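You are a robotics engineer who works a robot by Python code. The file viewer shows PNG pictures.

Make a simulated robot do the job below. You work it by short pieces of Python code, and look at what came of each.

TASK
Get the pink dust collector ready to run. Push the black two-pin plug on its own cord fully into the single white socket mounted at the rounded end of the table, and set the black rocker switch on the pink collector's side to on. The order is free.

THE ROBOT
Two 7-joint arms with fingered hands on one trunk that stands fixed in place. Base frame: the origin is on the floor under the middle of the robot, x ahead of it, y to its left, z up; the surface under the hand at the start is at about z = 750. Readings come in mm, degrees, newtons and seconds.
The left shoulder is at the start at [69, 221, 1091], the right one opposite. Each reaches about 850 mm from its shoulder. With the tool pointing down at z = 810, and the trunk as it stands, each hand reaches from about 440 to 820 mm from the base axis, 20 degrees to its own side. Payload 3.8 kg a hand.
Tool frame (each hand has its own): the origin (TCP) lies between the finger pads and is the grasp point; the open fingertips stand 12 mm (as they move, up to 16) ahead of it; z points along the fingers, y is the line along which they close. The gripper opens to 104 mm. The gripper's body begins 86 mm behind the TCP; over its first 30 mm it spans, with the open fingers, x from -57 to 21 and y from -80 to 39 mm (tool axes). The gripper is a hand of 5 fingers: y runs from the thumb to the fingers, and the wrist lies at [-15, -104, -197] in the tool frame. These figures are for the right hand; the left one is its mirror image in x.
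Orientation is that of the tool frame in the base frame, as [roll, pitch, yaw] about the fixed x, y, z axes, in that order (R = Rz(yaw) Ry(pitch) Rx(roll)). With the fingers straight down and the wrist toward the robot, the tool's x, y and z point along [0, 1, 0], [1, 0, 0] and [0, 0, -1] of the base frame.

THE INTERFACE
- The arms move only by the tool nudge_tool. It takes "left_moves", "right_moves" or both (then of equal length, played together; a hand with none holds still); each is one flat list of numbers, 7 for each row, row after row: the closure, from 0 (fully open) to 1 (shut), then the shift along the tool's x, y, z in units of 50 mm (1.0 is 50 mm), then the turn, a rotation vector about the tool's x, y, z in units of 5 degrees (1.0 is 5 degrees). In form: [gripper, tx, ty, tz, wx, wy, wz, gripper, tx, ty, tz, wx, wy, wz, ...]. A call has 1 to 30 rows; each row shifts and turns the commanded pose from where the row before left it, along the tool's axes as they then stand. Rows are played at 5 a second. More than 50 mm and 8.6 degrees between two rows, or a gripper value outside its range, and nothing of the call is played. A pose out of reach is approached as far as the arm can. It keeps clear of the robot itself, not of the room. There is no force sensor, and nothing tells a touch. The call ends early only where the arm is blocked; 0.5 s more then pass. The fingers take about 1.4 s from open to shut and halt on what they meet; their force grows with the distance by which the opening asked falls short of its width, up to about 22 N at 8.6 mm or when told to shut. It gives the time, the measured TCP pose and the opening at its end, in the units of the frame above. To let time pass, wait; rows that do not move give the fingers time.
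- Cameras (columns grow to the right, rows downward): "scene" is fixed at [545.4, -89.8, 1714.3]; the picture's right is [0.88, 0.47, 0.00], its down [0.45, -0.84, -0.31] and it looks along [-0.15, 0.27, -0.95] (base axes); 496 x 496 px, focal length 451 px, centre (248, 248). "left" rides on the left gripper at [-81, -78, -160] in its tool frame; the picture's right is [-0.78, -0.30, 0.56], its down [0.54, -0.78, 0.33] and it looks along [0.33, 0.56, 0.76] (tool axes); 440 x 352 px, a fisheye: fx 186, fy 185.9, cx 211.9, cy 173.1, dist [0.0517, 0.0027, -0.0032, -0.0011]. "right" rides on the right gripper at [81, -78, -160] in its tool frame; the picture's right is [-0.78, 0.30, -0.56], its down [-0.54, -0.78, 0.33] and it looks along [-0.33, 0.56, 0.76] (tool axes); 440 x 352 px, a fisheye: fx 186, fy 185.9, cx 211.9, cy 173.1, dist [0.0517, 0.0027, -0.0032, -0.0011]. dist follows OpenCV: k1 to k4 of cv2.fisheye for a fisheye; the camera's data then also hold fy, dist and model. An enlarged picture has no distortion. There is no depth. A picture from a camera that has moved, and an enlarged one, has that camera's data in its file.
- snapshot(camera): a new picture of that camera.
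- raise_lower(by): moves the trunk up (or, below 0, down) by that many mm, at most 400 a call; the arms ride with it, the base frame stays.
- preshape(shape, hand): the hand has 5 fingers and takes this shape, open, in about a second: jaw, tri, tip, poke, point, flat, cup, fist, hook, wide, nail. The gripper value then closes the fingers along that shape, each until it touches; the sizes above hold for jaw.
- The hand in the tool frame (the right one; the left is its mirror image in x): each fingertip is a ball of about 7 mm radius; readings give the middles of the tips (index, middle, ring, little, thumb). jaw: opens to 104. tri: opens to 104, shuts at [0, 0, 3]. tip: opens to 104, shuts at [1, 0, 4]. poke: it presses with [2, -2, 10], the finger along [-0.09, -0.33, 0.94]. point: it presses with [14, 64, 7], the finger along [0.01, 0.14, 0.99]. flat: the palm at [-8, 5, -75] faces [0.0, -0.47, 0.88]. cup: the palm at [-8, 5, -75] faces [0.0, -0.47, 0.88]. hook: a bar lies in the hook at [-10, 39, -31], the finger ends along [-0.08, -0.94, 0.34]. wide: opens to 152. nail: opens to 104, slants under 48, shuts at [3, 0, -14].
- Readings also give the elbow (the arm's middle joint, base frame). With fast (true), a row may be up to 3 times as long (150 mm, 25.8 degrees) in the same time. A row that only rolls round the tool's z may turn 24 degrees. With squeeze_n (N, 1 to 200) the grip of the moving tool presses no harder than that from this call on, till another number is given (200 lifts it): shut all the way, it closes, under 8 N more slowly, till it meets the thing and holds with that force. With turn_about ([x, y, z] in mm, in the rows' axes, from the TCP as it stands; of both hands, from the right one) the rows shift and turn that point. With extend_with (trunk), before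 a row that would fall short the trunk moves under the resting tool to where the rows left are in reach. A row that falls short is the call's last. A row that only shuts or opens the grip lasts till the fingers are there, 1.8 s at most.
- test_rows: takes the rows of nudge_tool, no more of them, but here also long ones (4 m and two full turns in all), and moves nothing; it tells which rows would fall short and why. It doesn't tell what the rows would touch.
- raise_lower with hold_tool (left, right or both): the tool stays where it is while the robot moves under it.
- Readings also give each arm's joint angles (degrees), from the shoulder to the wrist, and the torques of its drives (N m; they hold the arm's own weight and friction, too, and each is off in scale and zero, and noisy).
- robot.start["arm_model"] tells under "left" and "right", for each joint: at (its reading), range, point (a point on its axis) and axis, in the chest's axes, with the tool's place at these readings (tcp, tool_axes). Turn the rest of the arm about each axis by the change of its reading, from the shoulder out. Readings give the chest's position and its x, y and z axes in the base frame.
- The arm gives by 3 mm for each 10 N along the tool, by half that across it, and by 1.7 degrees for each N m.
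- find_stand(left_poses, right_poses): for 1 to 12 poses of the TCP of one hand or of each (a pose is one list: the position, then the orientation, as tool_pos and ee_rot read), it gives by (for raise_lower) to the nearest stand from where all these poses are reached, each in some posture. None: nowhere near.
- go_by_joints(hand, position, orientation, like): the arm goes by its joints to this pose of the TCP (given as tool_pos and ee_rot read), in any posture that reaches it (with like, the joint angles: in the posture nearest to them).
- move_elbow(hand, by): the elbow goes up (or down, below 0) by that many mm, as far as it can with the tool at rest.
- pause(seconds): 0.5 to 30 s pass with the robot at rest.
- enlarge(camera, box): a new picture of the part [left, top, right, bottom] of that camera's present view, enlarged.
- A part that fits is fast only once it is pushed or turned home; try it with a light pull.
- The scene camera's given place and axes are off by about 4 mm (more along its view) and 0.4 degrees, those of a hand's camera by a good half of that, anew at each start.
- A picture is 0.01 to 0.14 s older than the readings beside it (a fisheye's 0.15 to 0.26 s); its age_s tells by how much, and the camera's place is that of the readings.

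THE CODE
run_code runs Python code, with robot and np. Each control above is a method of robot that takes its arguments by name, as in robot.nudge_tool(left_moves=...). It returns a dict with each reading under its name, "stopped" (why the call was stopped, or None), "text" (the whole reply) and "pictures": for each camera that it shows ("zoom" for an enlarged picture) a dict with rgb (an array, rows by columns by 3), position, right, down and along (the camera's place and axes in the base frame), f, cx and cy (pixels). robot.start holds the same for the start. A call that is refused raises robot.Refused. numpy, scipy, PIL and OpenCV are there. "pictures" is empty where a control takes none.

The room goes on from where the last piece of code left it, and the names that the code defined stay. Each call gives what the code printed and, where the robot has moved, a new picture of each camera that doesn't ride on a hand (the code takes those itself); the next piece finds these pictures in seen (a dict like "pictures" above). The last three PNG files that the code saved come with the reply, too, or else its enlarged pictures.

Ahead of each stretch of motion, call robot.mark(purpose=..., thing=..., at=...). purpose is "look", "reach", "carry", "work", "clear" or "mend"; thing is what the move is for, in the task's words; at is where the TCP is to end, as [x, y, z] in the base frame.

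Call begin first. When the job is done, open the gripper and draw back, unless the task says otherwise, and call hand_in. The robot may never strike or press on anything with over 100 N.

Request:
begin()

```text
The code runs in /workdir/runs/start0.
t: 0.0
left_tool_pos: [419.4, 342.5, 1044.2]
left_ee_rot: [180.0, 0.0, 89.9]
left_opening: 103.4
left_shape: jaw
left_fingertips: [[-6.1, 57.8, 2.7], [11.2, 58.7, 4.1], [28.7, 60.6, 0.1], [43.2, 57.0, -19.2], [0.1, -59.1, 2.0]]
left_joint angles: [25.0, 74.2, 24.6, 129.7, 78.7, -99.1, 32.2]
left_joint torques: [5.43, 12.66, 6.1, -0.96, -0.37, 0.63, 0.15]
left_elbow: [111.1, 504.7, 1031.8]
right_tool_pos: [431.2, -21.1, 1007.0]
right_ee_rot: [179.9, 0.0, 90.1]
right_opening: 103.3
right_shape: jaw
right_fingertips: [[5.1, 57.2, 2.8], [-11.5, 59.3, 4.3], [-28.5, 59.7, 0.4], [-43.1, 57.6, -19.1], [0.5, -59.1, 2.4]]
right_joint angles: [92.0, 27.1, -60.0, 125.9, 56.8, -115.2, 80.0]
right_joint torques: [12.73, 0.12, 7.56, 0.43, -0.68, 0.21, 0.02]
right_elbow: [339.1, -331.0, 1060.1]
trunk travel left (down, up): [-175.0, 281.0]
chest position: [31.1, -0.0, 1099.0]
chest axes: [[0.9785, 0.0, -0.2062], [0.0, 1.0, -0.0001], [0.2062, 0.0001, 0.9785]]
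at 0 s; pictures: scene
```

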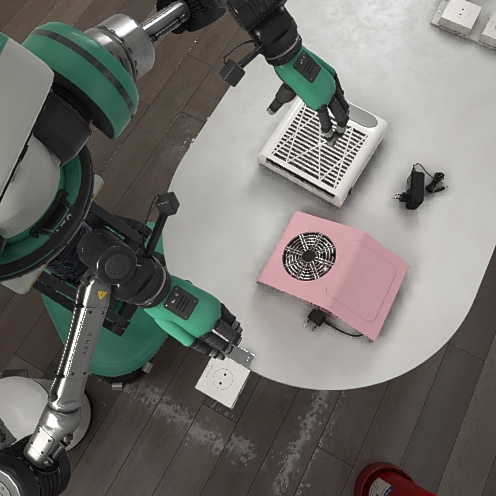

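```python
from PIL import Image
import json
print(robot.start.keys())
print(robot.start['arm_model'])
def save(p,name,s=1):
    im=Image.fromarray(p['rgb'])
    if s!=1: im=im.resize((int(im.width*s),int(im.height*s)),Image.LANCZOS)
    im.save(name)
z1=robot.enlarge(camera='scene',box=[240,190,430,380])['pictures']['zoom']
z2=robot.enlarge(camera='scene',box=[180,330,270,420])['pictures']['zoom']
z3=robot.enlarge(camera='scene',box=[290,280,380,370])['pictures']['zoom']
print({k:v for k,v in z1.items() if k!='rgb'}, z1['rgb'].shape)
save(z1,'a.png');save(z2,'b.png');save(z3,'c.png')
```

```text
dict_keys(['stopped', 'text', 't', 'left_tool_pos', 'left_ee_rot', 'left_opening', 'left_shape', 'left_fingertips', 'left_joint angles', 'left_joint torques', 'left_elbow', 'right_tool_pos', 'right_ee_rot', 'right_opening', 'right_shape', 'right_fingertips', 'right_joint angles', 'right_joint torques', 'right_elbow', 'trunk travel left (down, up)', 'chest position', 'chest axes', 'pictures', 'arm_model'])
{'left': {'at': [25.01, 74.17, 24.63, 129.65, 78.72, -99.13, 32.17], 'range': [[-66.0, 170.0], [-23.0, 147.0], [-147.0, 147.0], [2.0, 144.0], [-164.0, 164.0], [-115.0, 115.0], [-172.0, 172.0]], 'point': [[39.7, 152.0, 0.2], [39.7, 221.0, 0.2], [49.8, 305.3, -21.4], [92.7, 505.3, -49.8], [152.8, 474.1, 35.7], [248.7, 356.7, 199.2], [290.2, 356.7, 163.1]], 'axis': [[0.0, -1.0, -0.0001], [0.9062, 0.0, 0.4229], [-0.1154, -0.9621, 0.2471], [0.7476, -0.2479, -0.6162], [-0.43, 0.5265, -0.7334], [-0.3502, -0.846, -0.402], [-0.7534, -0.0006, 0.6575]], 'slides': [False, False, False, False, False, False, False], 'tcp': [391.6, 341.8, 27.7], 'tool_axes': [[0.0001, 1.0, 0.001], [0.9785, -0.0003, 0.206], [0.206, 0.0009, -0.9785]]}, 'right': {'at': [91.96, 27.1, -59.98, 125.94, 56.83, -115.17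, 79.97], 'range': [[-66.0, 170.0], [-23.0, 147.0], [-147.0, 147.0], [2.0, 144.0], [-164.0, 164.0], [-115.0, 115.0], [-172.0, 172.0]], 'point': [[39.7, -152.2, 0.2], [39.7, -221.2, 0.2], [117.6, -261.1, 2.9], [310.6, -331.4, 24.3], [315.7, -235.4, 75.7], [267.4, -36.6, 164.5], [308.8, -36.6, 128.3]], 'axis': [[0.0, -1.0, -0.0001], [0.0344, 0.0001, -0.9994], [0.8897, -0.4556, 0.0306], [-0.2575, -0.4454, 0.8575], [-0.2169, 0.8914, 0.3979], [0.6472, -0.1738, 0.7422], [0.7536, -0.0003, -0.6573]], 'slides': [False, False, False, False, False, False, False], 'tcp': [410.3, -21.7, -7.0], 'tool_axes': [[0.0, 1.0, -0.0005], [0.9785, 0.0001, 0.2063], [0.2063, -0.0005, -0.9785]]}}
{'position': array([ 545.4,  -89.8, 1714.3]), 'right': array([0.8803, 0.4744, 0.    ]), 'down': array([ 0.4515, -0.8378, -0.3069]), 'along': array([-0.1456,  0.2702, -0.9517]), 'f': 1177.0, 'cx': 20.9, 'cy': 151.4, 'age_s': 0.106} (496, 496, 3)
at 0 s; pictures: a.png, b.png, c.png
```

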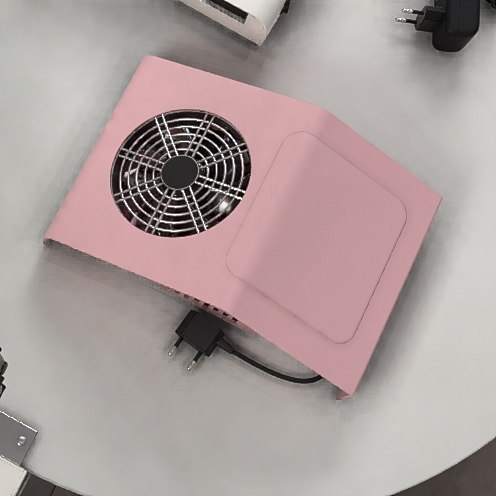

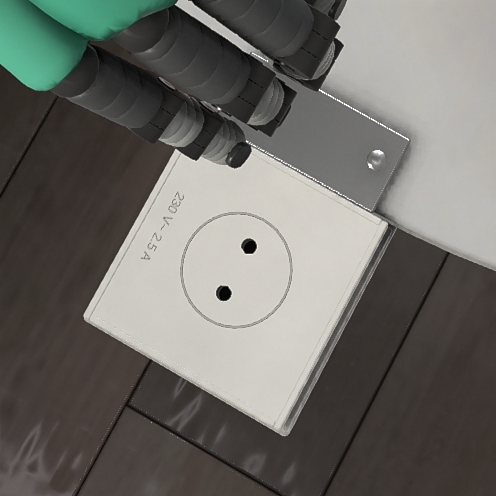

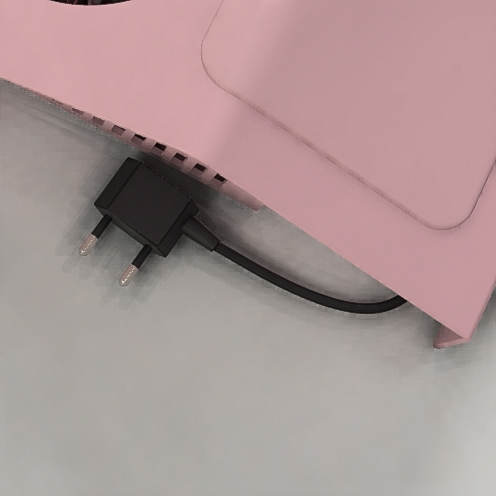

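```python
r0=robot.snapshot(camera='right')['pictures']['right']
l0=robot.snapshot(camera='left')['pictures']['left']
s0=robot.snapshot(camera='scene')['pictures']['scene']
print({k:v for k,v in r0.items() if k!='rgb'})
save(r0,'a.png',2);save(l0,'b.png',2);save(s0,'c.png',2)
```

```text
{'position': array([ 353.1,   59.2, 1166.6]), 'right': array([ 0.2973, -0.7753,  0.5573]), 'down': array([-0.7761, -0.5361, -0.3319]), 'along': array([ 0.5561, -0.3338, -0.7611]), 'f': 186.0, 'cx': 211.9, 'cy': 173.1, 'fy': 185.9, 'dist': array([ 0.0517,  0.0027, -0.0032, -0.0011]), 'model': 'fisheye', 'age_s': 0.243}
at 0 s; pictures: a.png, b.png, c.png
```

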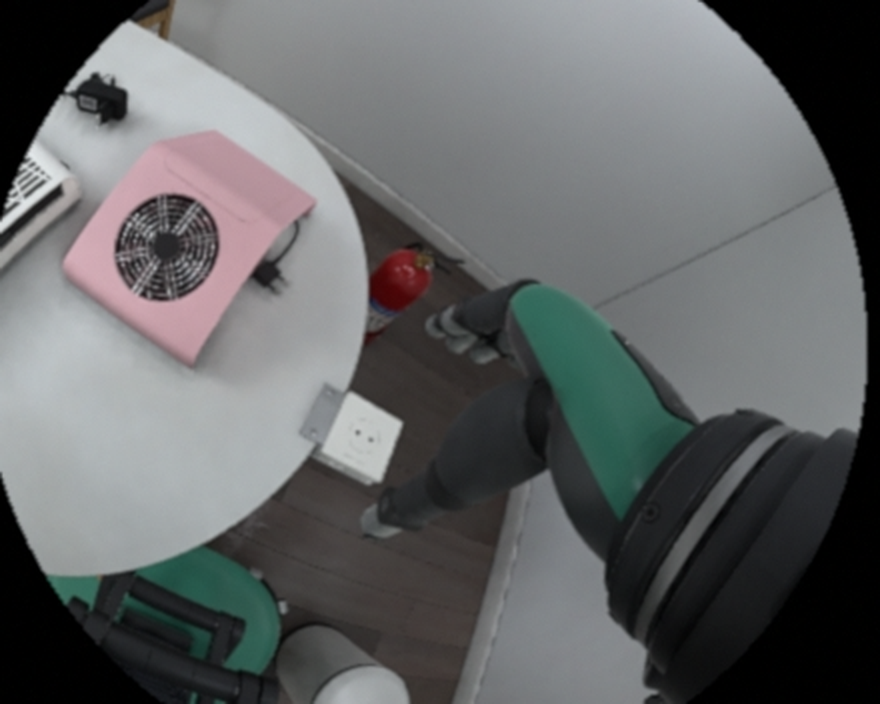

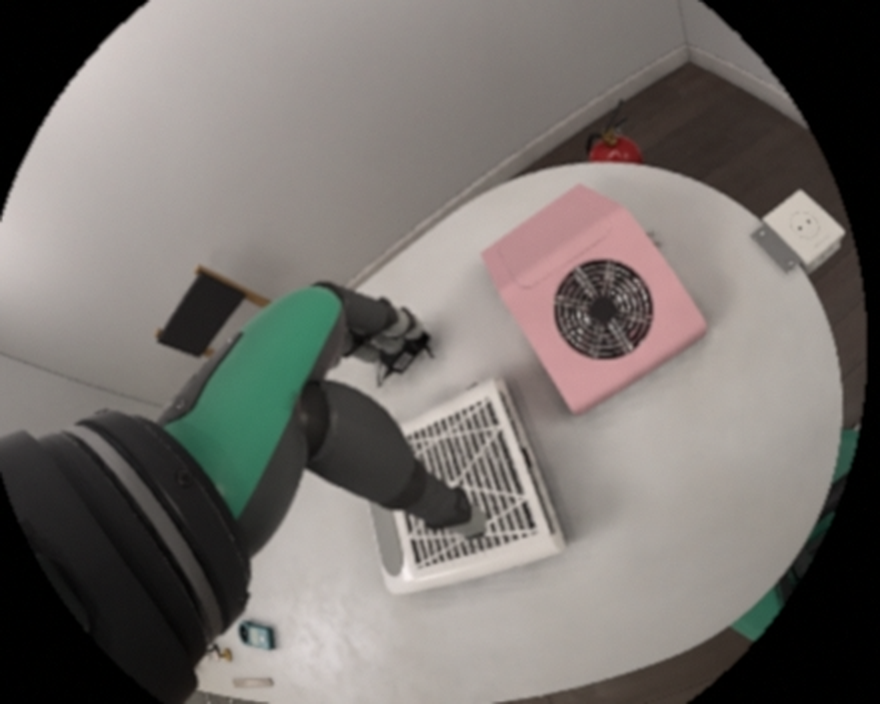

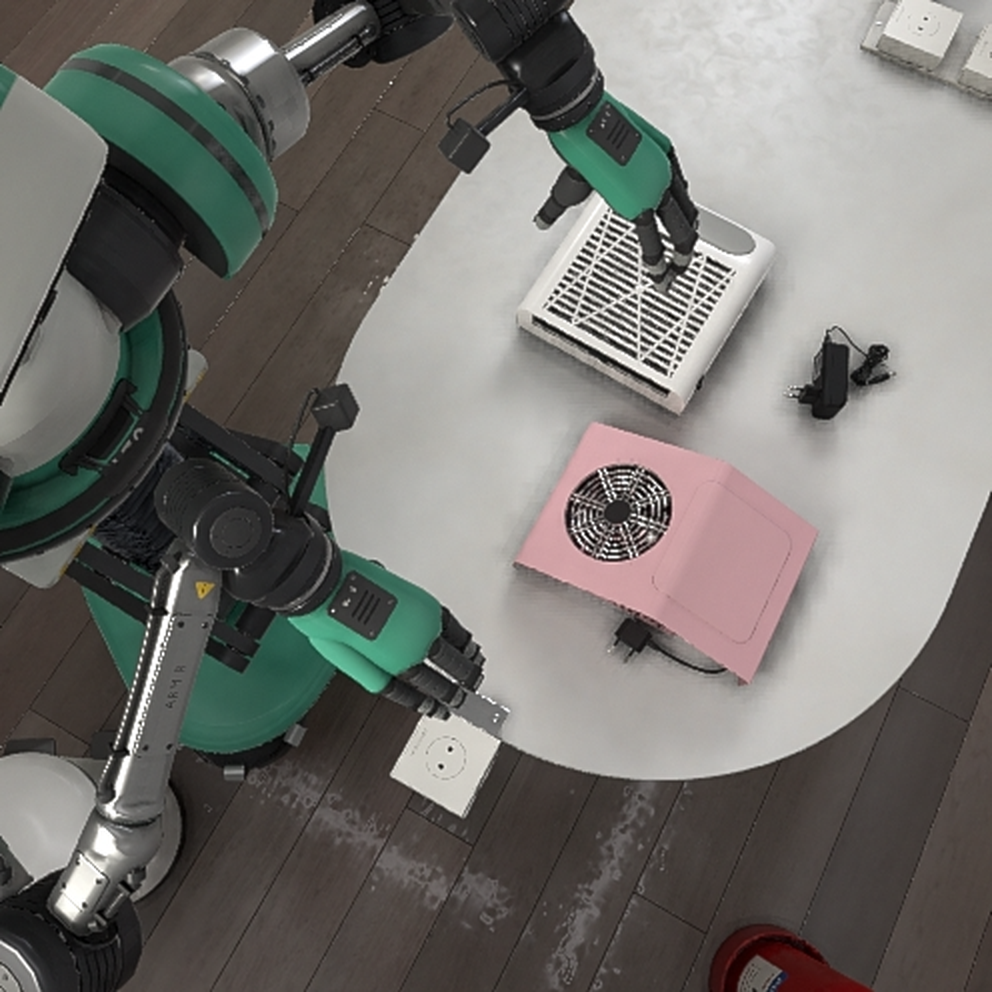

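```python
import cv2
from scipy.spatial.transform import Rotation as Rot
from scipy.optimize import least_squares
np.set_printoptions(precision=1,suppress=True,linewidth=150)
def ray(p,u,v):
    x=(u-p['cx'])/p['f']; y=(v-p['cy'])/p.get('fy',p['f'])
    if p.get('model')=='fisheye':
        td=np.hypot(x,y); k=p['dist']; t=td
        for _ in range(20):
            f=t*(1+k[0]*t**2+k[1]*t**4+k[2]*t**6+k[3]*t**8)-td
            df=1+3*k[0]*t**2+5*k[1]*t**4+7*k[2]*t**6+9*k[3]*t**8
            t-=f/df
        d=np.array([x/td*np.sin(t),y/td*np.sin(t),np.cos(t)]) if td>0 else np.array([0,0,1.])
    else:
        d=np.array([x,y,1.]); d/=np.linalg.norm(d)
    w=d[0]*np.array(p['right'])+d[1]*np.array(p['down'])+d[2]*np.array(p['along'])
    return np.array(p['position'],float), w/np.linalg.norm(w)
def proj(p,X):
    d=np.array(X,float)-p['position']
    c=np.array([d@p['right'],d@p['down'],d@p['along']])
    if p.get('model')=='fisheye':
        r=np.hypot(c[0],c[1]); t=np.arctan2(r,c[2]); k=p['dist']
        td=t*(1+k[0]*t**2+k[1]*t**4+k[2]*t**6+k[3]*t**8)
        return np.array([p['cx']+p['f']*td*c[0]/r,p['cy']+p['fy']*td*c[1]/r])
    return np.array([p['cx']+p['f']*c[0]/c[2],p['cy']+p.get('fy',p['f'])*c[1]/c[2]])
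def onz(p,u,v,z):
    o,d=ray(p,u,v); return o+d*(z-o[2])/d[2]
def tri(*obs):
    A=np.zeros((3,3));b=np.zeros(3);rs=[]
    for p,u,v in obs:
        o,d=ray(p,u,v); M=np.eye(3)-np.outer(d,d); A+=M;b+=M@o; rs.append((o,M))
    X=np.linalg.solve(A,b)
    return X,[round(float(np.linalg.norm(M@(X-o))),1) for o,M in rs]
def zoom(cam,box):
    return robot.enlarge(camera=cam,box=[int(b) for b in box])['pictures']['zoom']
rA=zoom('right',[95,85,175,165]); rB=zoom('right',[140,180,210,250]); lA=zoom('left',[365,80,430,145])
save(rA,'a.png',2);save(rB,'b.png',2);save(lA,'c.png',2)
print(rA['rgb'].shape,rB['rgb'].shape,lA['rgb'].shape)
print({k:v for k,v in rA.items() if k!='rgb'})
```

```text
(440, 440, 3) (440, 440, 3) (440, 440, 3)
{'position': array([ 353.1,   59.2, 1166.6]), 'right': array([ 0.3, -0.8,  0.6]), 'down': array([-0.8, -0.5, -0.3]), 'along': array([ 0.6, -0.3, -0.8]), 'f': 779.3, 'cx': 596.1, 'cy': 462.0, 'age_s': 0.243}
at 0 s; pictures: a.png, b.png, c.png
```

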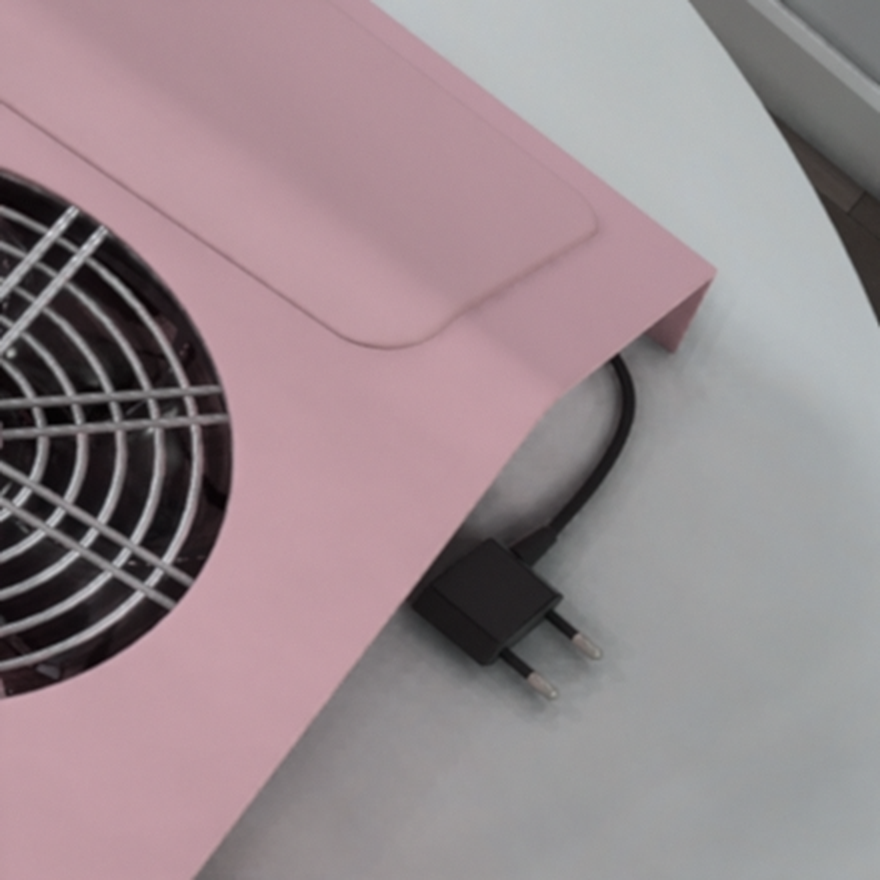

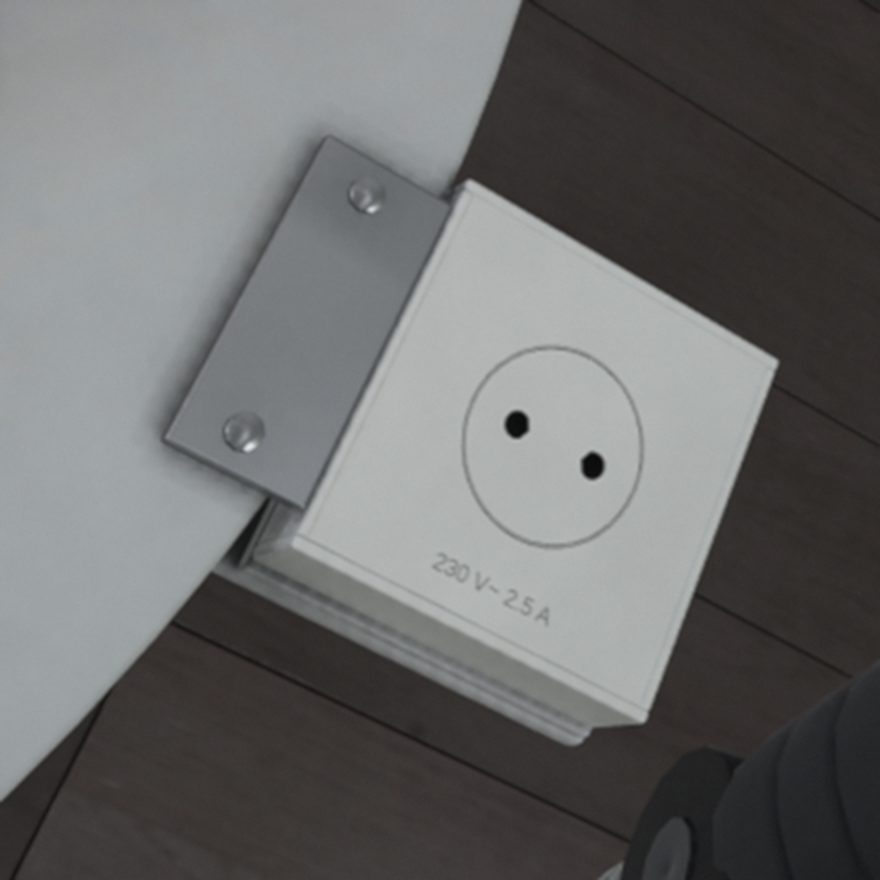

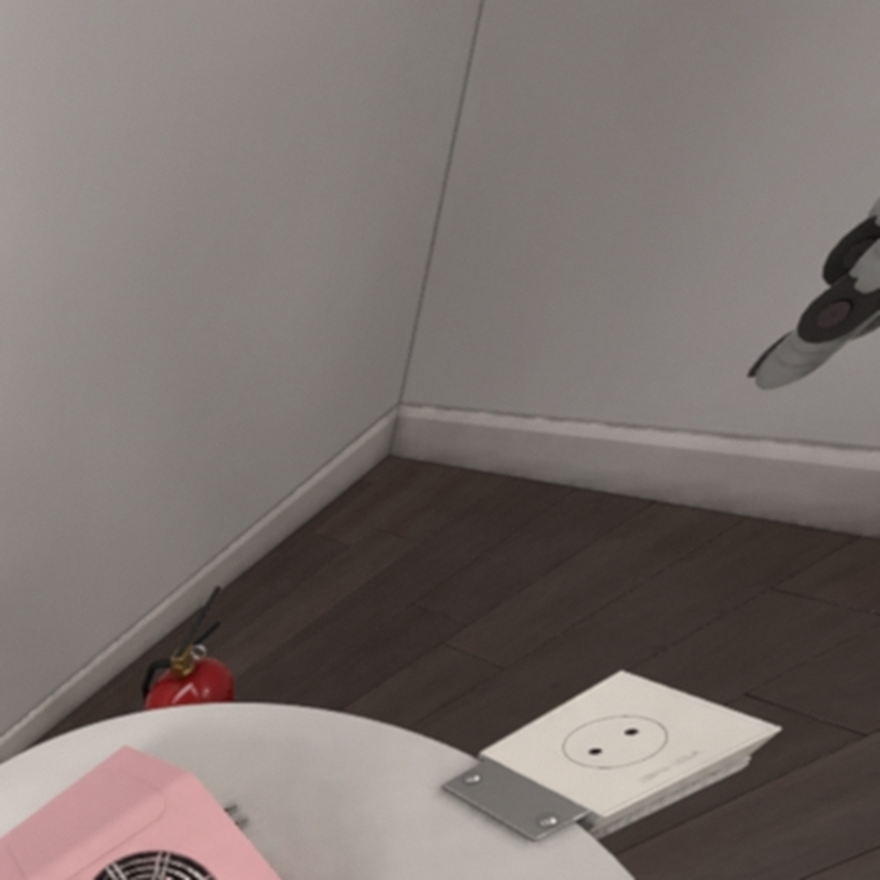

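```python
H=lambda p,u,v:(p,(u+.5)/2-.5,(v+.5)/2-.5)
print('hole1',tri((z2,249,246),H(rB,516,424),H(lA,595,751)), tri((z2,249,246),H(rB,516,424)))
print('hole2',tri((z2,223.5,293),H(rB,592,465),H(lA,631,732)), tri((z2,223.5,293),H(rB,592,465)))
print('screw',tri((z2,376,158),H(rB,366,196),H(lA,472,778)))
print('plate corner',tri((z2,410,140),H(rB,329,136),H(lA,443,787)))
print('sock corner',tri((z2,287,436),H(rB,779,362),H(lA,622,671)))
print('sock corner',tri((z2,83,319),H(rB,646,722),H(lA,782,729)))
print('pin1',tri((z3,84,254),H(rA,555,696)))
print('pin2',tri((z3,124,285),H(rA,601,656)))
print('corner pink',tri((z3,467,340),H(rA,716,270),H(lA,126,746)))
print('foot pink',tri((z3,435,348),H(rA,674,352)))
print('ridge',tri((z3,217,177),H(rA,548,408)))
print('sleeve end',tri((z3,216,245),H(rA,552,532)))
a=zoom('scene',[295,298,345,348]); save(a,'a.png',2); zP=a
b=zoom('right',[115,118,155,158]); save(b,'b.png',2); rP=b
c=zoom('left',[230,85,330,215]); save(c,'c.png',2)
```

```text
hole1 (array([489.1, -79.2, 756.2]), [2.3, 2.3, 2.0]) (array([488.1, -79. , 763.5]), [1.1, 1.1])
hole2 (array([489. , -98.3, 756. ]), [2.3, 2.6, 2.1]) (array([488.1, -97.8, 763.4]), [1.3, 1.3])
screw (array([515.4, -29. , 757.7]), [2.0, 2.3, 2.0])
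plate corner (array([523.3, -17. , 753.9]), [1.9, 3.2, 2.3])
sock corner (array([ 532. , -131.6,  753.6]), [0.6, 2.0, 1.6])
sock corner (array([ 447.8, -131.1,  754.4]), [2.2, 3.0, 2.1])
pin1 (array([587.4,  85.5, 764.6]), [0.2, 0.2])
pin2 (array([605.8,  82.1, 765.4]), [0.3, 0.3])
corner pink (array([724.7, 120.4, 791.2]), [2.1, 2.3, 2.3])
foot pink (array([720.2, 118.4, 758.5]), [0.7, 0.7])
ridge (array([614.1, 120.6, 833. ]), [0.8, 0.8])
sleeve end (array([629.8, 111.7, 767.9]), [0.2, 0.2])
at 0 s; pictures: a.png, b.png, c.png
```

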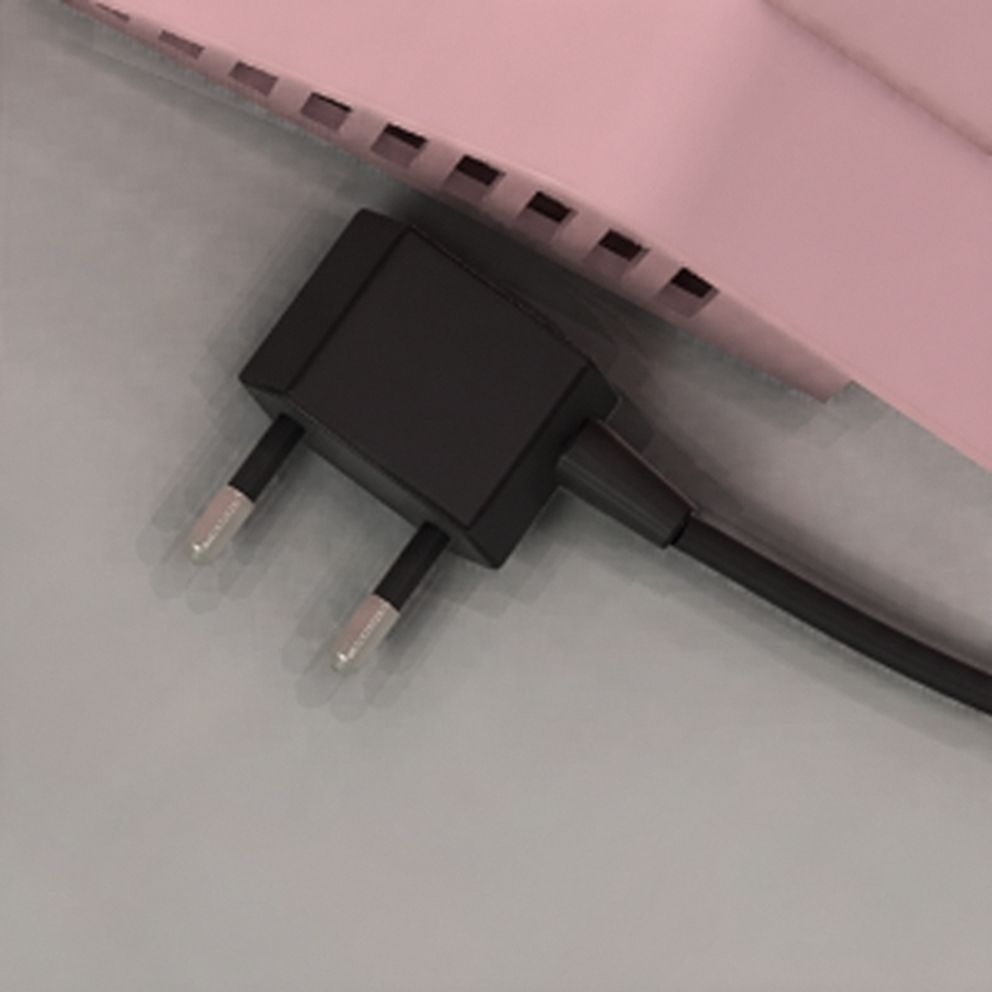

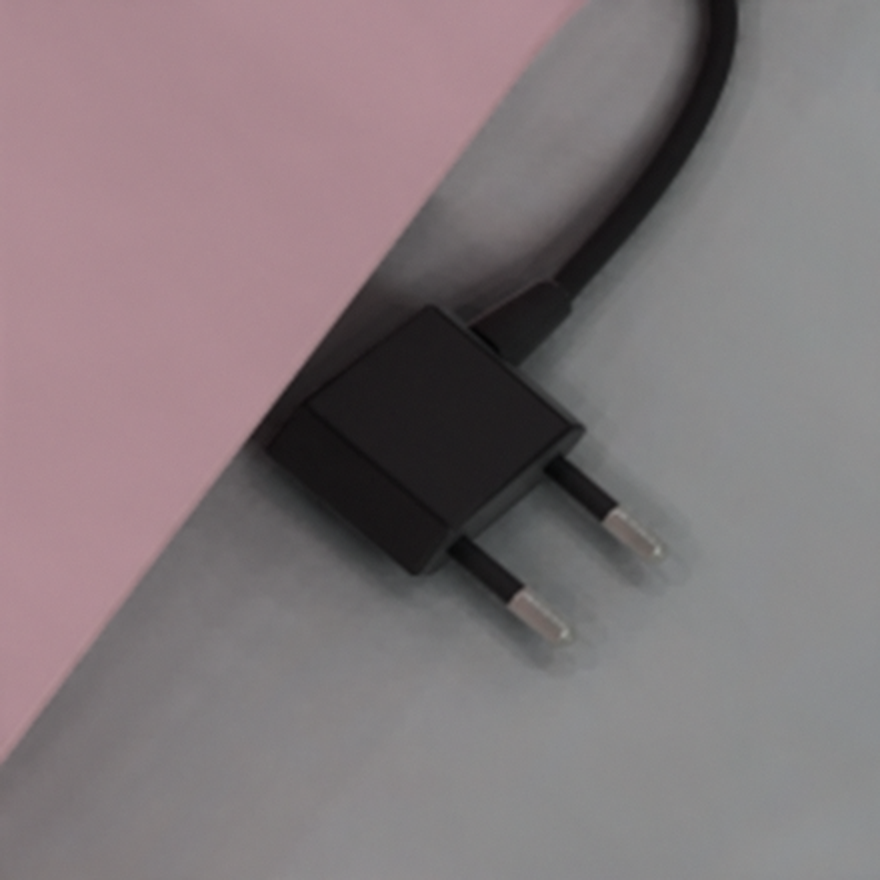

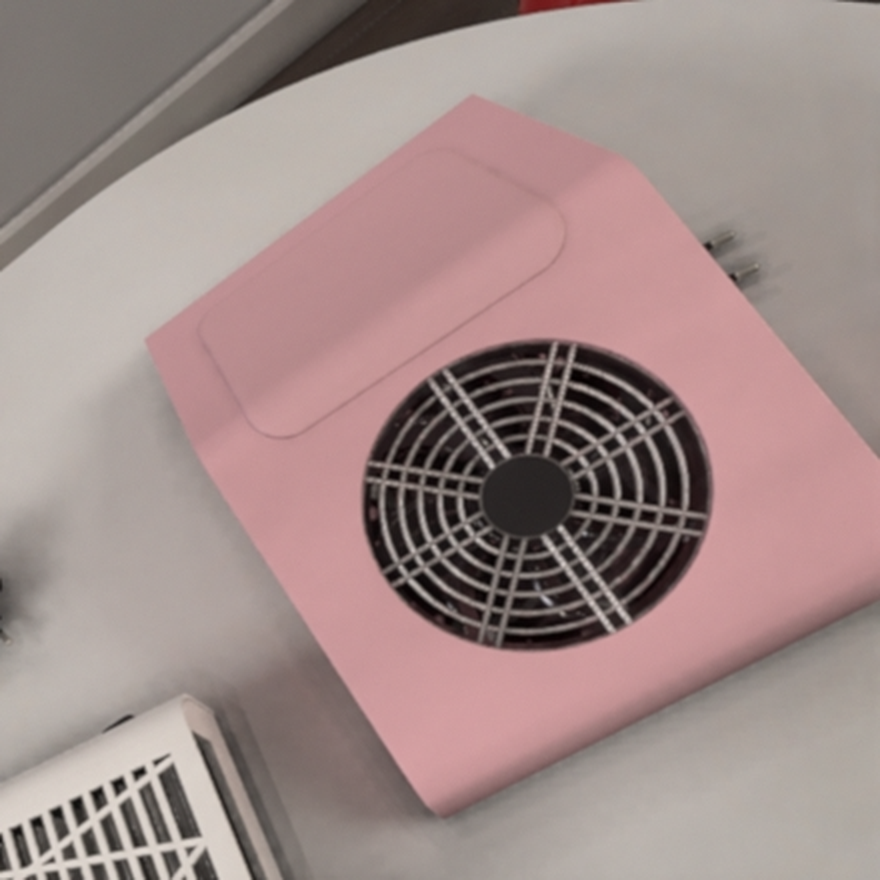

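```python
a=zoom('scene',[252,262,322,332]); save(a,'a.png',2); zQ=a
b=zoom('scene',[290,180,370,260]); save(b,'b.png',2); zR=b
c=zoom('right',[20,55,170,205]); save(c,'c.png',2); rC=c
```

```text
at 0 s; pictures: a.png, b.png, c.png
```

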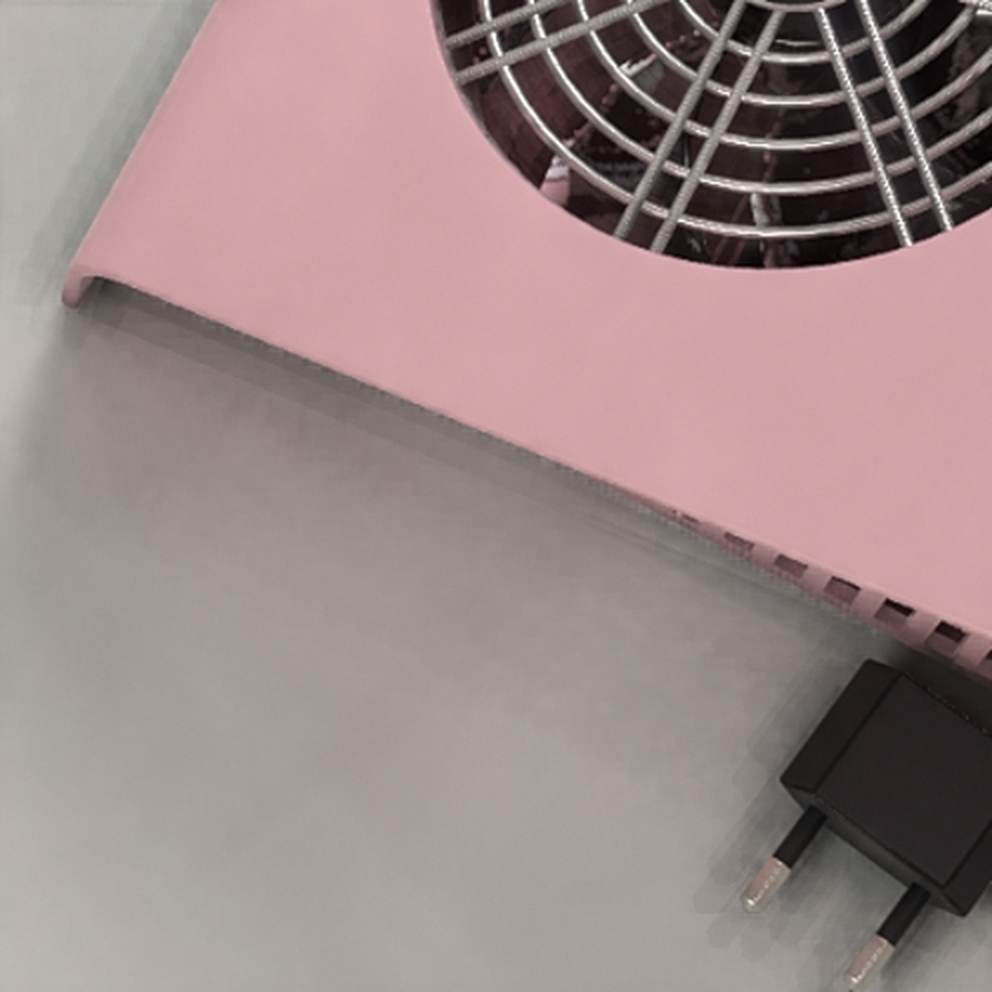

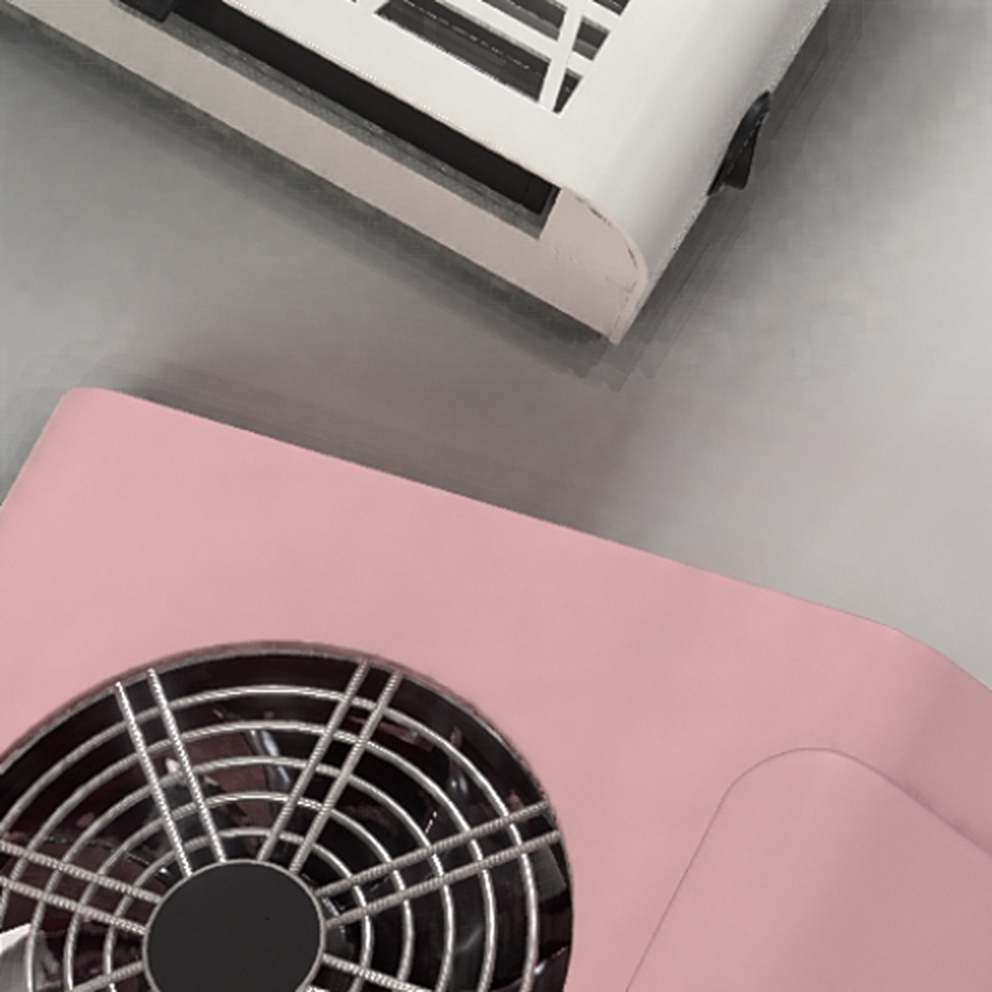

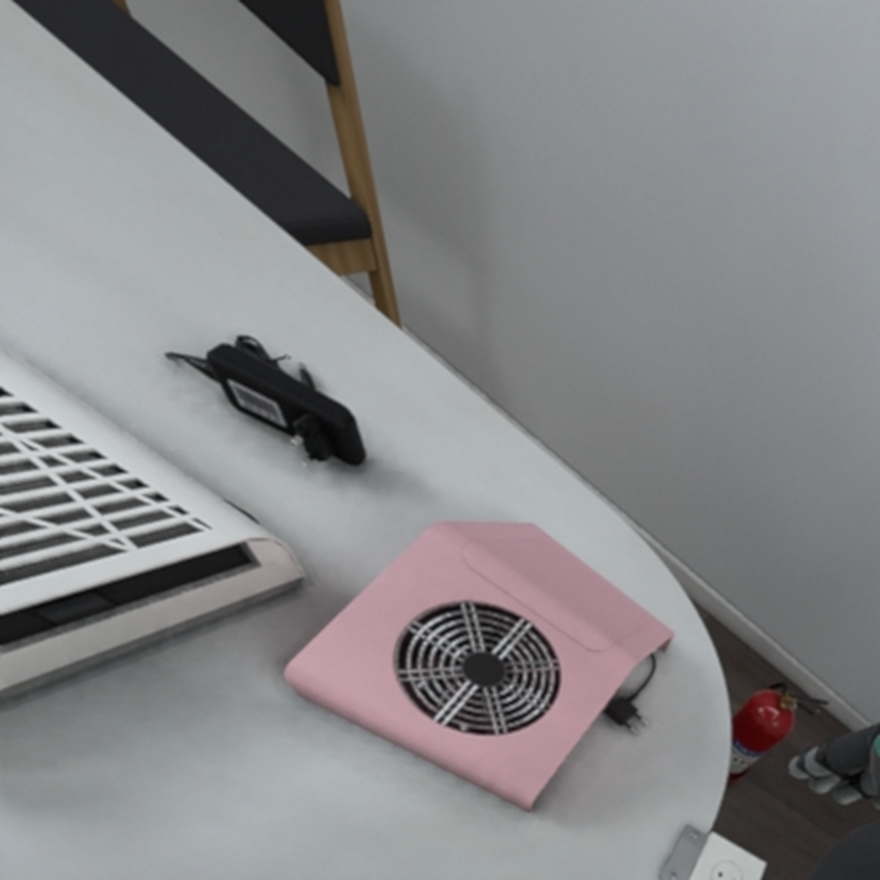

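```python
zt=759.
P={k:onz(zP,(u+.5)/2-.5,(v+.5)/2-.5,z) for k,(u,v,z) in dict(fl=(240,378,zt),fr=(497,567,zt),rl=(360,208,zt),rr=(619,402,zt),tfl=(288,392,zt+7),tfr=(468,525,zt+7),trl=(407,227,zt+7),trr=(588,366,zt+7),p1=(196,558,zt),p2=(338,668,zt),s1=(557,470,zt),s2=(592,420,zt),se=(680,530,zt)).items()}
for k in P: print(k,P[k])
c=P['fr']-P['fl']; print('w',np.linalg.norm(c),np.degrees(np.arctan2(c[1],c[0])))
c=P['p2']-P['p1']; print('pins',np.linalg.norm(c),np.degrees(np.arctan2(c[1],c[0])))
c=P['rl']-P['fl']; print('len',np.linalg.norm(c),np.degrees(np.arctan2(c[1],c[0])))
def Rz(a): return Rot.from_euler('z',a,degrees=True).as_matrix()
def Rx(a): return Rot.from_euler('x',a,degrees=True).as_matrix()
def Ry(a): return Rot.from_euler('y',a,degrees=True).as_matrix()
def eul(R): return Rot.from_matrix(R).as_euler('xyz',degrees=True)
def mat(e): return Rot.from_euler('xyz',e,degrees=True).as_matrix()
R0=np.array([[0,1,0],[1,0,0],[0,0,-1.]]).T
def pose(p,R): return [float(x) for x in list(p)+list(eul(R))]
Rg=Rz(-8)@Rx(20)@R0
print(Rg.T*100)
Rh=Rx(65)@R0
Rl=np.array([[1,0,0],[0,-.7071,.7071],[0,-.7071,-.7071]]).T
print(robot.find_stand(right_poses=[pose([598,104,760],Rg),pose([560,20,880],Rh)],left_poses=[pose([560,28,888],Rl),pose([489,-88,768],R0)])['text'])
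```

```text
fl [582.6 105.4 759. ]
fr [615.4 100.3 759. ]
rl [585.9 128.  759. ]
rr [619.3 122.3 759. ]
tfl [587.4 105.1 766. ]
tfr [610.3 101.4 766. ]
trl [590.9 127.  766. ]
trr [614.3 122.7 766. ]
p1 [586.9  86.  759. ]
p2 [605.2  82.7 759. ]
s1 [616.6 112.6 759. ]
s2 [617.6 119.2 759. ]
se [630.9 113.1 759. ]
w 33.26037853163724 -8.870973389691414
pins 18.62988604038526 -10.14896516847206
len 22.832889924997687 81.62723450453093
[[ 13.1  93.1  34.2]
 [ 99.  -13.9   0. ]
 [  4.8  33.9 -94. ]]
by: 0.0
at 0 s; pictures: scene
```

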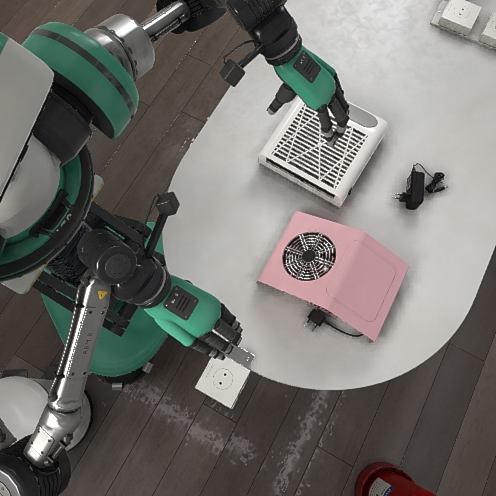

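```python
from scipy.spatial.transform import Slerp
from scipy.interpolate import CubicSpline, PchipInterpolator
cmd={h:[np.array(robot.start[h+'_tool_pos'],float),mat(robot.start[h+'_ee_rot']),0.0] for h in('left','right')}
last=robot.start
def path(h,wps,n=None,v=32.,w=6.5):
    """smooth eased path from the commanded pose through waypoints (p,R,g)"""
    K=[tuple(cmd[h])]+[(np.array(p,float),R,g) for p,R,g in wps]
    d=[0]
    for a,b in zip(K,K[1:]):
        d.append(d[-1]+max(np.linalg.norm(b[0]-a[0])/v,np.degrees(Rot.from_matrix(a[1].T@b[1]).magnitude())/w,abs(b[2]-a[2])/0.15,1e-3))
    d=np.array(d)
    if n is None: n=int(np.ceil(d[-1]*1.3))+1
    t=np.arange(1,n+1)/n; a=0.23
    s=np.where(t<a,t*t/(2*a),np.where(t<1-a,t-a/2,1-a-(1-t)**2/(2*a)))/(1-a)
    s=np.clip(s*d[-1],0,d[-1])
    Pp=PchipInterpolator(d,np.array([k[0] for k in K]))(s)
    rv=np.array([Rot.from_matrix(K[0][1].T@k[1]).as_rotvec() for k in K])
    Rr=[K[0][1]@Rot.from_rotvec(r).as_matrix() for r in PchipInterpolator(d,rv)(s)]
    G=np.interp(s,d,[k[2] for k in K])
    return list(zip(Pp,Rr,G))
def rows(h,pts):
    p,R,_=cmd[h]; out=[]
    for q,Q,g in pts:
        out+=[float(np.clip(g,0,1))]+list(R.T@(q-p)/50)+list(np.degrees(Rot.from_matrix(R.T@Q).as_rotvec())/5)
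        p,R=q,Q
    return [float(x) for x in out]
def show(r,hs=('left','right')):
    print('t',r['t'],'stopped',r['stopped'])
    for h in hs:
        p=np.array(r[h+'_tool_pos']);R=mat(r[h+'_ee_rot'])
        print(h,p,'err',p-cmd[h][0],'rerr',np.round(np.degrees(Rot.from_matrix(R@cmd[h][1].T).as_rotvec()),2),'open',r[h+'_opening'],'\n   J',r[h+'_joint angles'],'elbow',r[h+'_elbow'],'\n   T',r[h+'_joint torques'],'\n   tips',r[h+'_fingertips'])
def play(left=None,right=None,test=False,**kw):
    global last
    a={}
    if left: a['left_moves']=rows('left',left)
    if right: a['right_moves']=rows('right',right)
    if test:
        r=robot.test_rows(**a); print(r['text']); return r
    r=robot.nudge_tool(**a,**kw); last=r
    if left: cmd['left']=list(left[-1])
    if right: cmd['right']=list(right[-1])
    show(r,[h for h,x in(('left',left),('right',right)) if x])
    if r['stopped']: print(r['text'])
    return r
Rg=Rz(-9)@Rx(20)@R0
cP=Rz(-9)@np.array([1,0,0.]); sP=Rz(-9)@np.array([0,1,0.])
G0=np.array([599,102.9,757])+4.5*sP
pre=G0-Rg[:,2]*75
print(pre)
robot.mark(purpose='reach',thing='black two-pin plug',at=[float(x) for x in G0])
r=robot.preshape(shape='tip',hand='right'); last=r; show(r,['right'])
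pts=path('right',[(pre,Rg,0.45)]); print(len(pts))
play(right=pts,test=True)
a=zoom('right',[130,90,330,290]); save(a,'a.png',2)
b=zoom('scene',[140,270,270,400]); save(b,'b.png',2)
```

```text
[595.7  82.  827.5]
t 0.9 stopped None
right [ 431.2  -21.2 1007. ] err [ 0.  -0.1  0. ] rerr [0. 0. 0.] open 103.2 
   J [92.0, 27.1, -60.0, 125.9, 56.8, -115.2, 80.0] elbow [339.1, -331.0, 1060.1] 
   T [12.98, 0.05, 7.13, -0.39, -0.59, 0.31, -0.03] 
   tips [[0.2, 58.2, 3.6], [-9.3, -3.1, -42.9], [-24.5, -8.3, -49.9], [-36.7, -8.0, -56.1], [0.5, -59.1, 2.4]]
12
every row is in reach
right fingertips at the last pose, as now bent (base frame): [[652.0, 74.0, 825.0], [588.0, 59.0, 865.0], [580.0, 42.0, 867.0], [577.0, 29.0, 868.0], [536.0, 91.0, 826.0]]
at 1 s; pictures: scene, a.png, b.png
```

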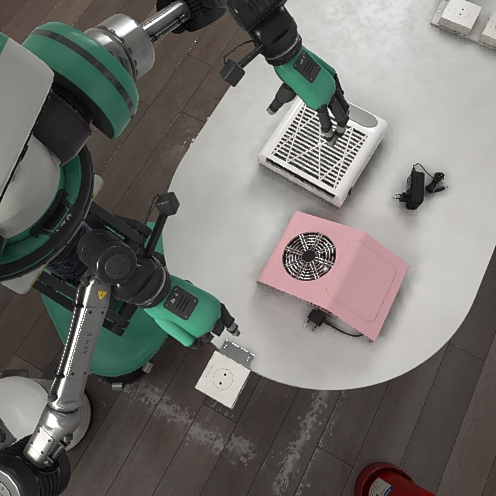

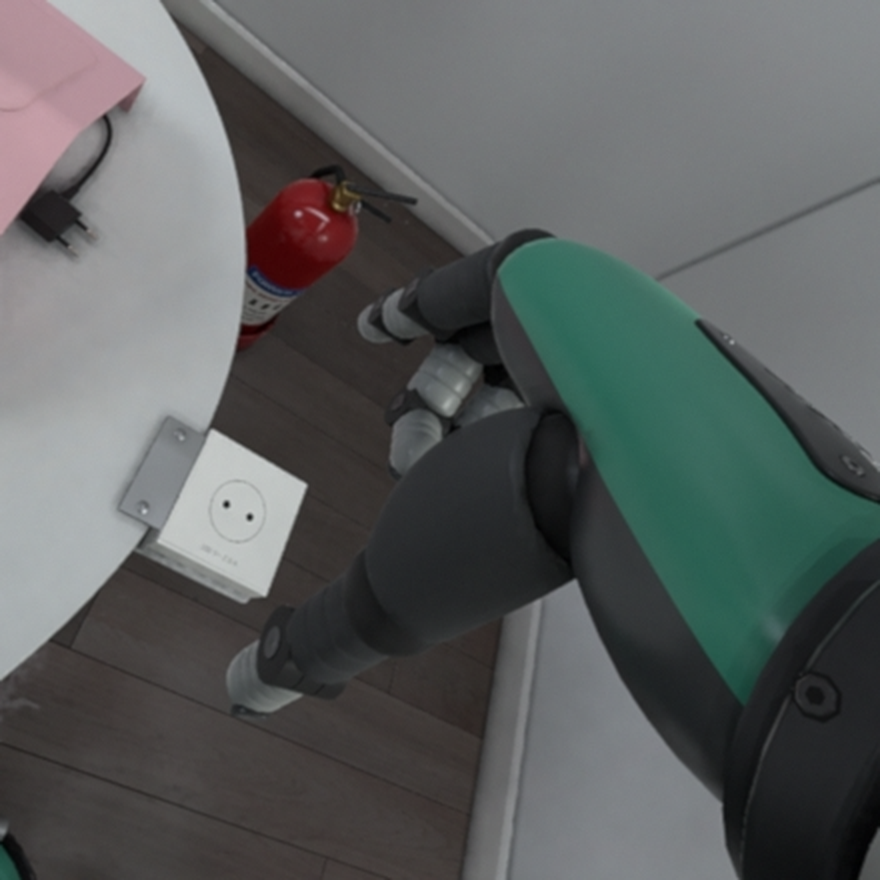

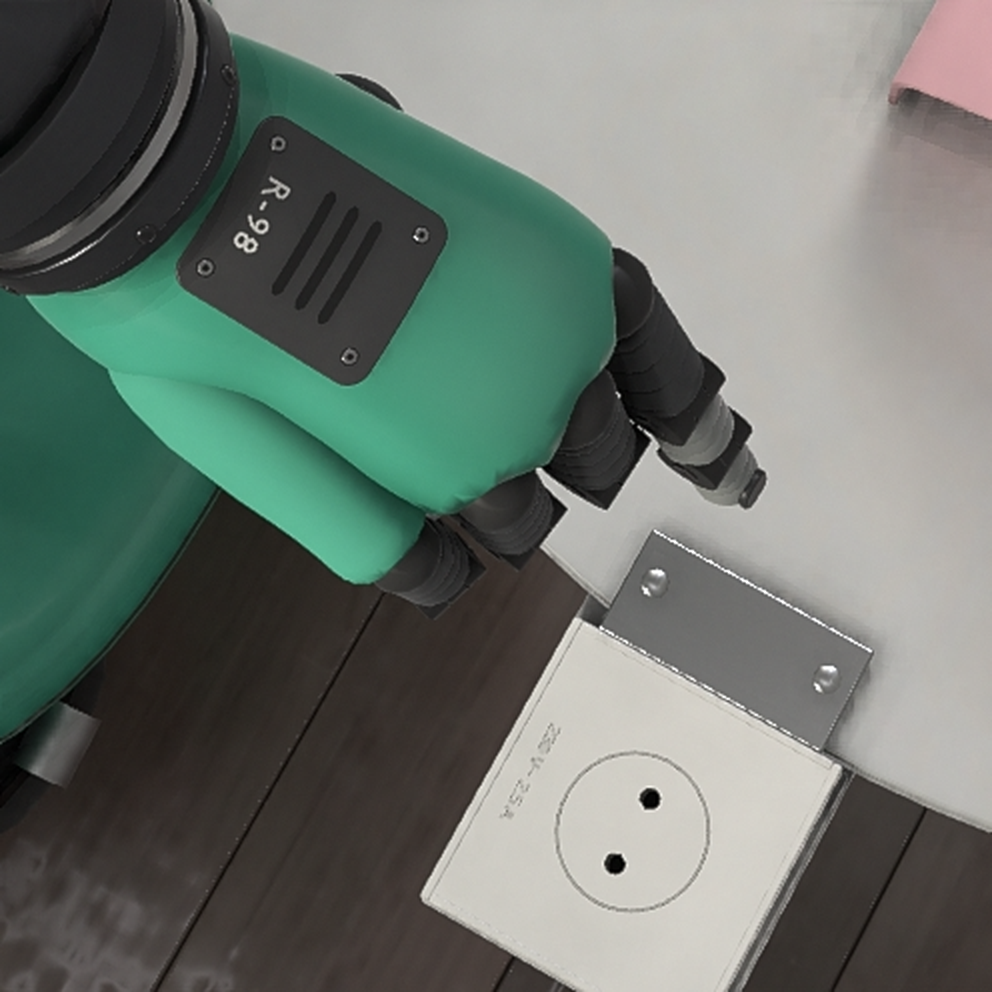

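```python
def zat(cam,X,half,p=None):
    p=p or robot.snapshot(camera=cam)['pictures'][cam]
    u,v=proj(p,X); W=p['rgb'].shape[1]; Hh=p['rgb'].shape[0]
    u=np.clip(u,half,W-half); v=np.clip(v,half,Hh-half)
    return zoom(cam,[round(u-half),round(v-half),round(u-half)+2*half,round(v-half)+2*half])
SK=np.array([489,-88.5,756.])
sS=zat('scene',SK+[0,15,0],40); rS0=zat('right',SK+[0,15,0],34); lS0=zat('left',SK+[0,15,0],28)
lP0=zat('left',[610,100,770],30)
r=play(right=pts)
r1=robot.snapshot(camera='right')['pictures']['right']
rP1=zat('right',[600,105,757],30,r1)
save(r1,'a.png',2); save(rP1,'b.png',2)
```

```text
t 3.8 stopped None
right [594.1  81.1 826.6] err [-1.6 -0.9 -0.9] rerr [-0.1  0.1  0.1] open 55.8 
   J [80.9, 17.5, -79.0, 90.1, 35.4, -70.8, 90.4] elbow [339.3, -283.7, 993.2] 
   T [15.76, -0.45, 8.21, 2.84, -0.75, 0.56, 0.05] 
   tips [[-0.4, 35.1, 4.0], [-8.6, -3.5, -46.6], [-24.5, -6.6, -54.6], [-36.6, -8.6, -62.2], [-0.1, -35.8, 3.3]]
at 4 s; pictures: scene, a.png, b.png
```

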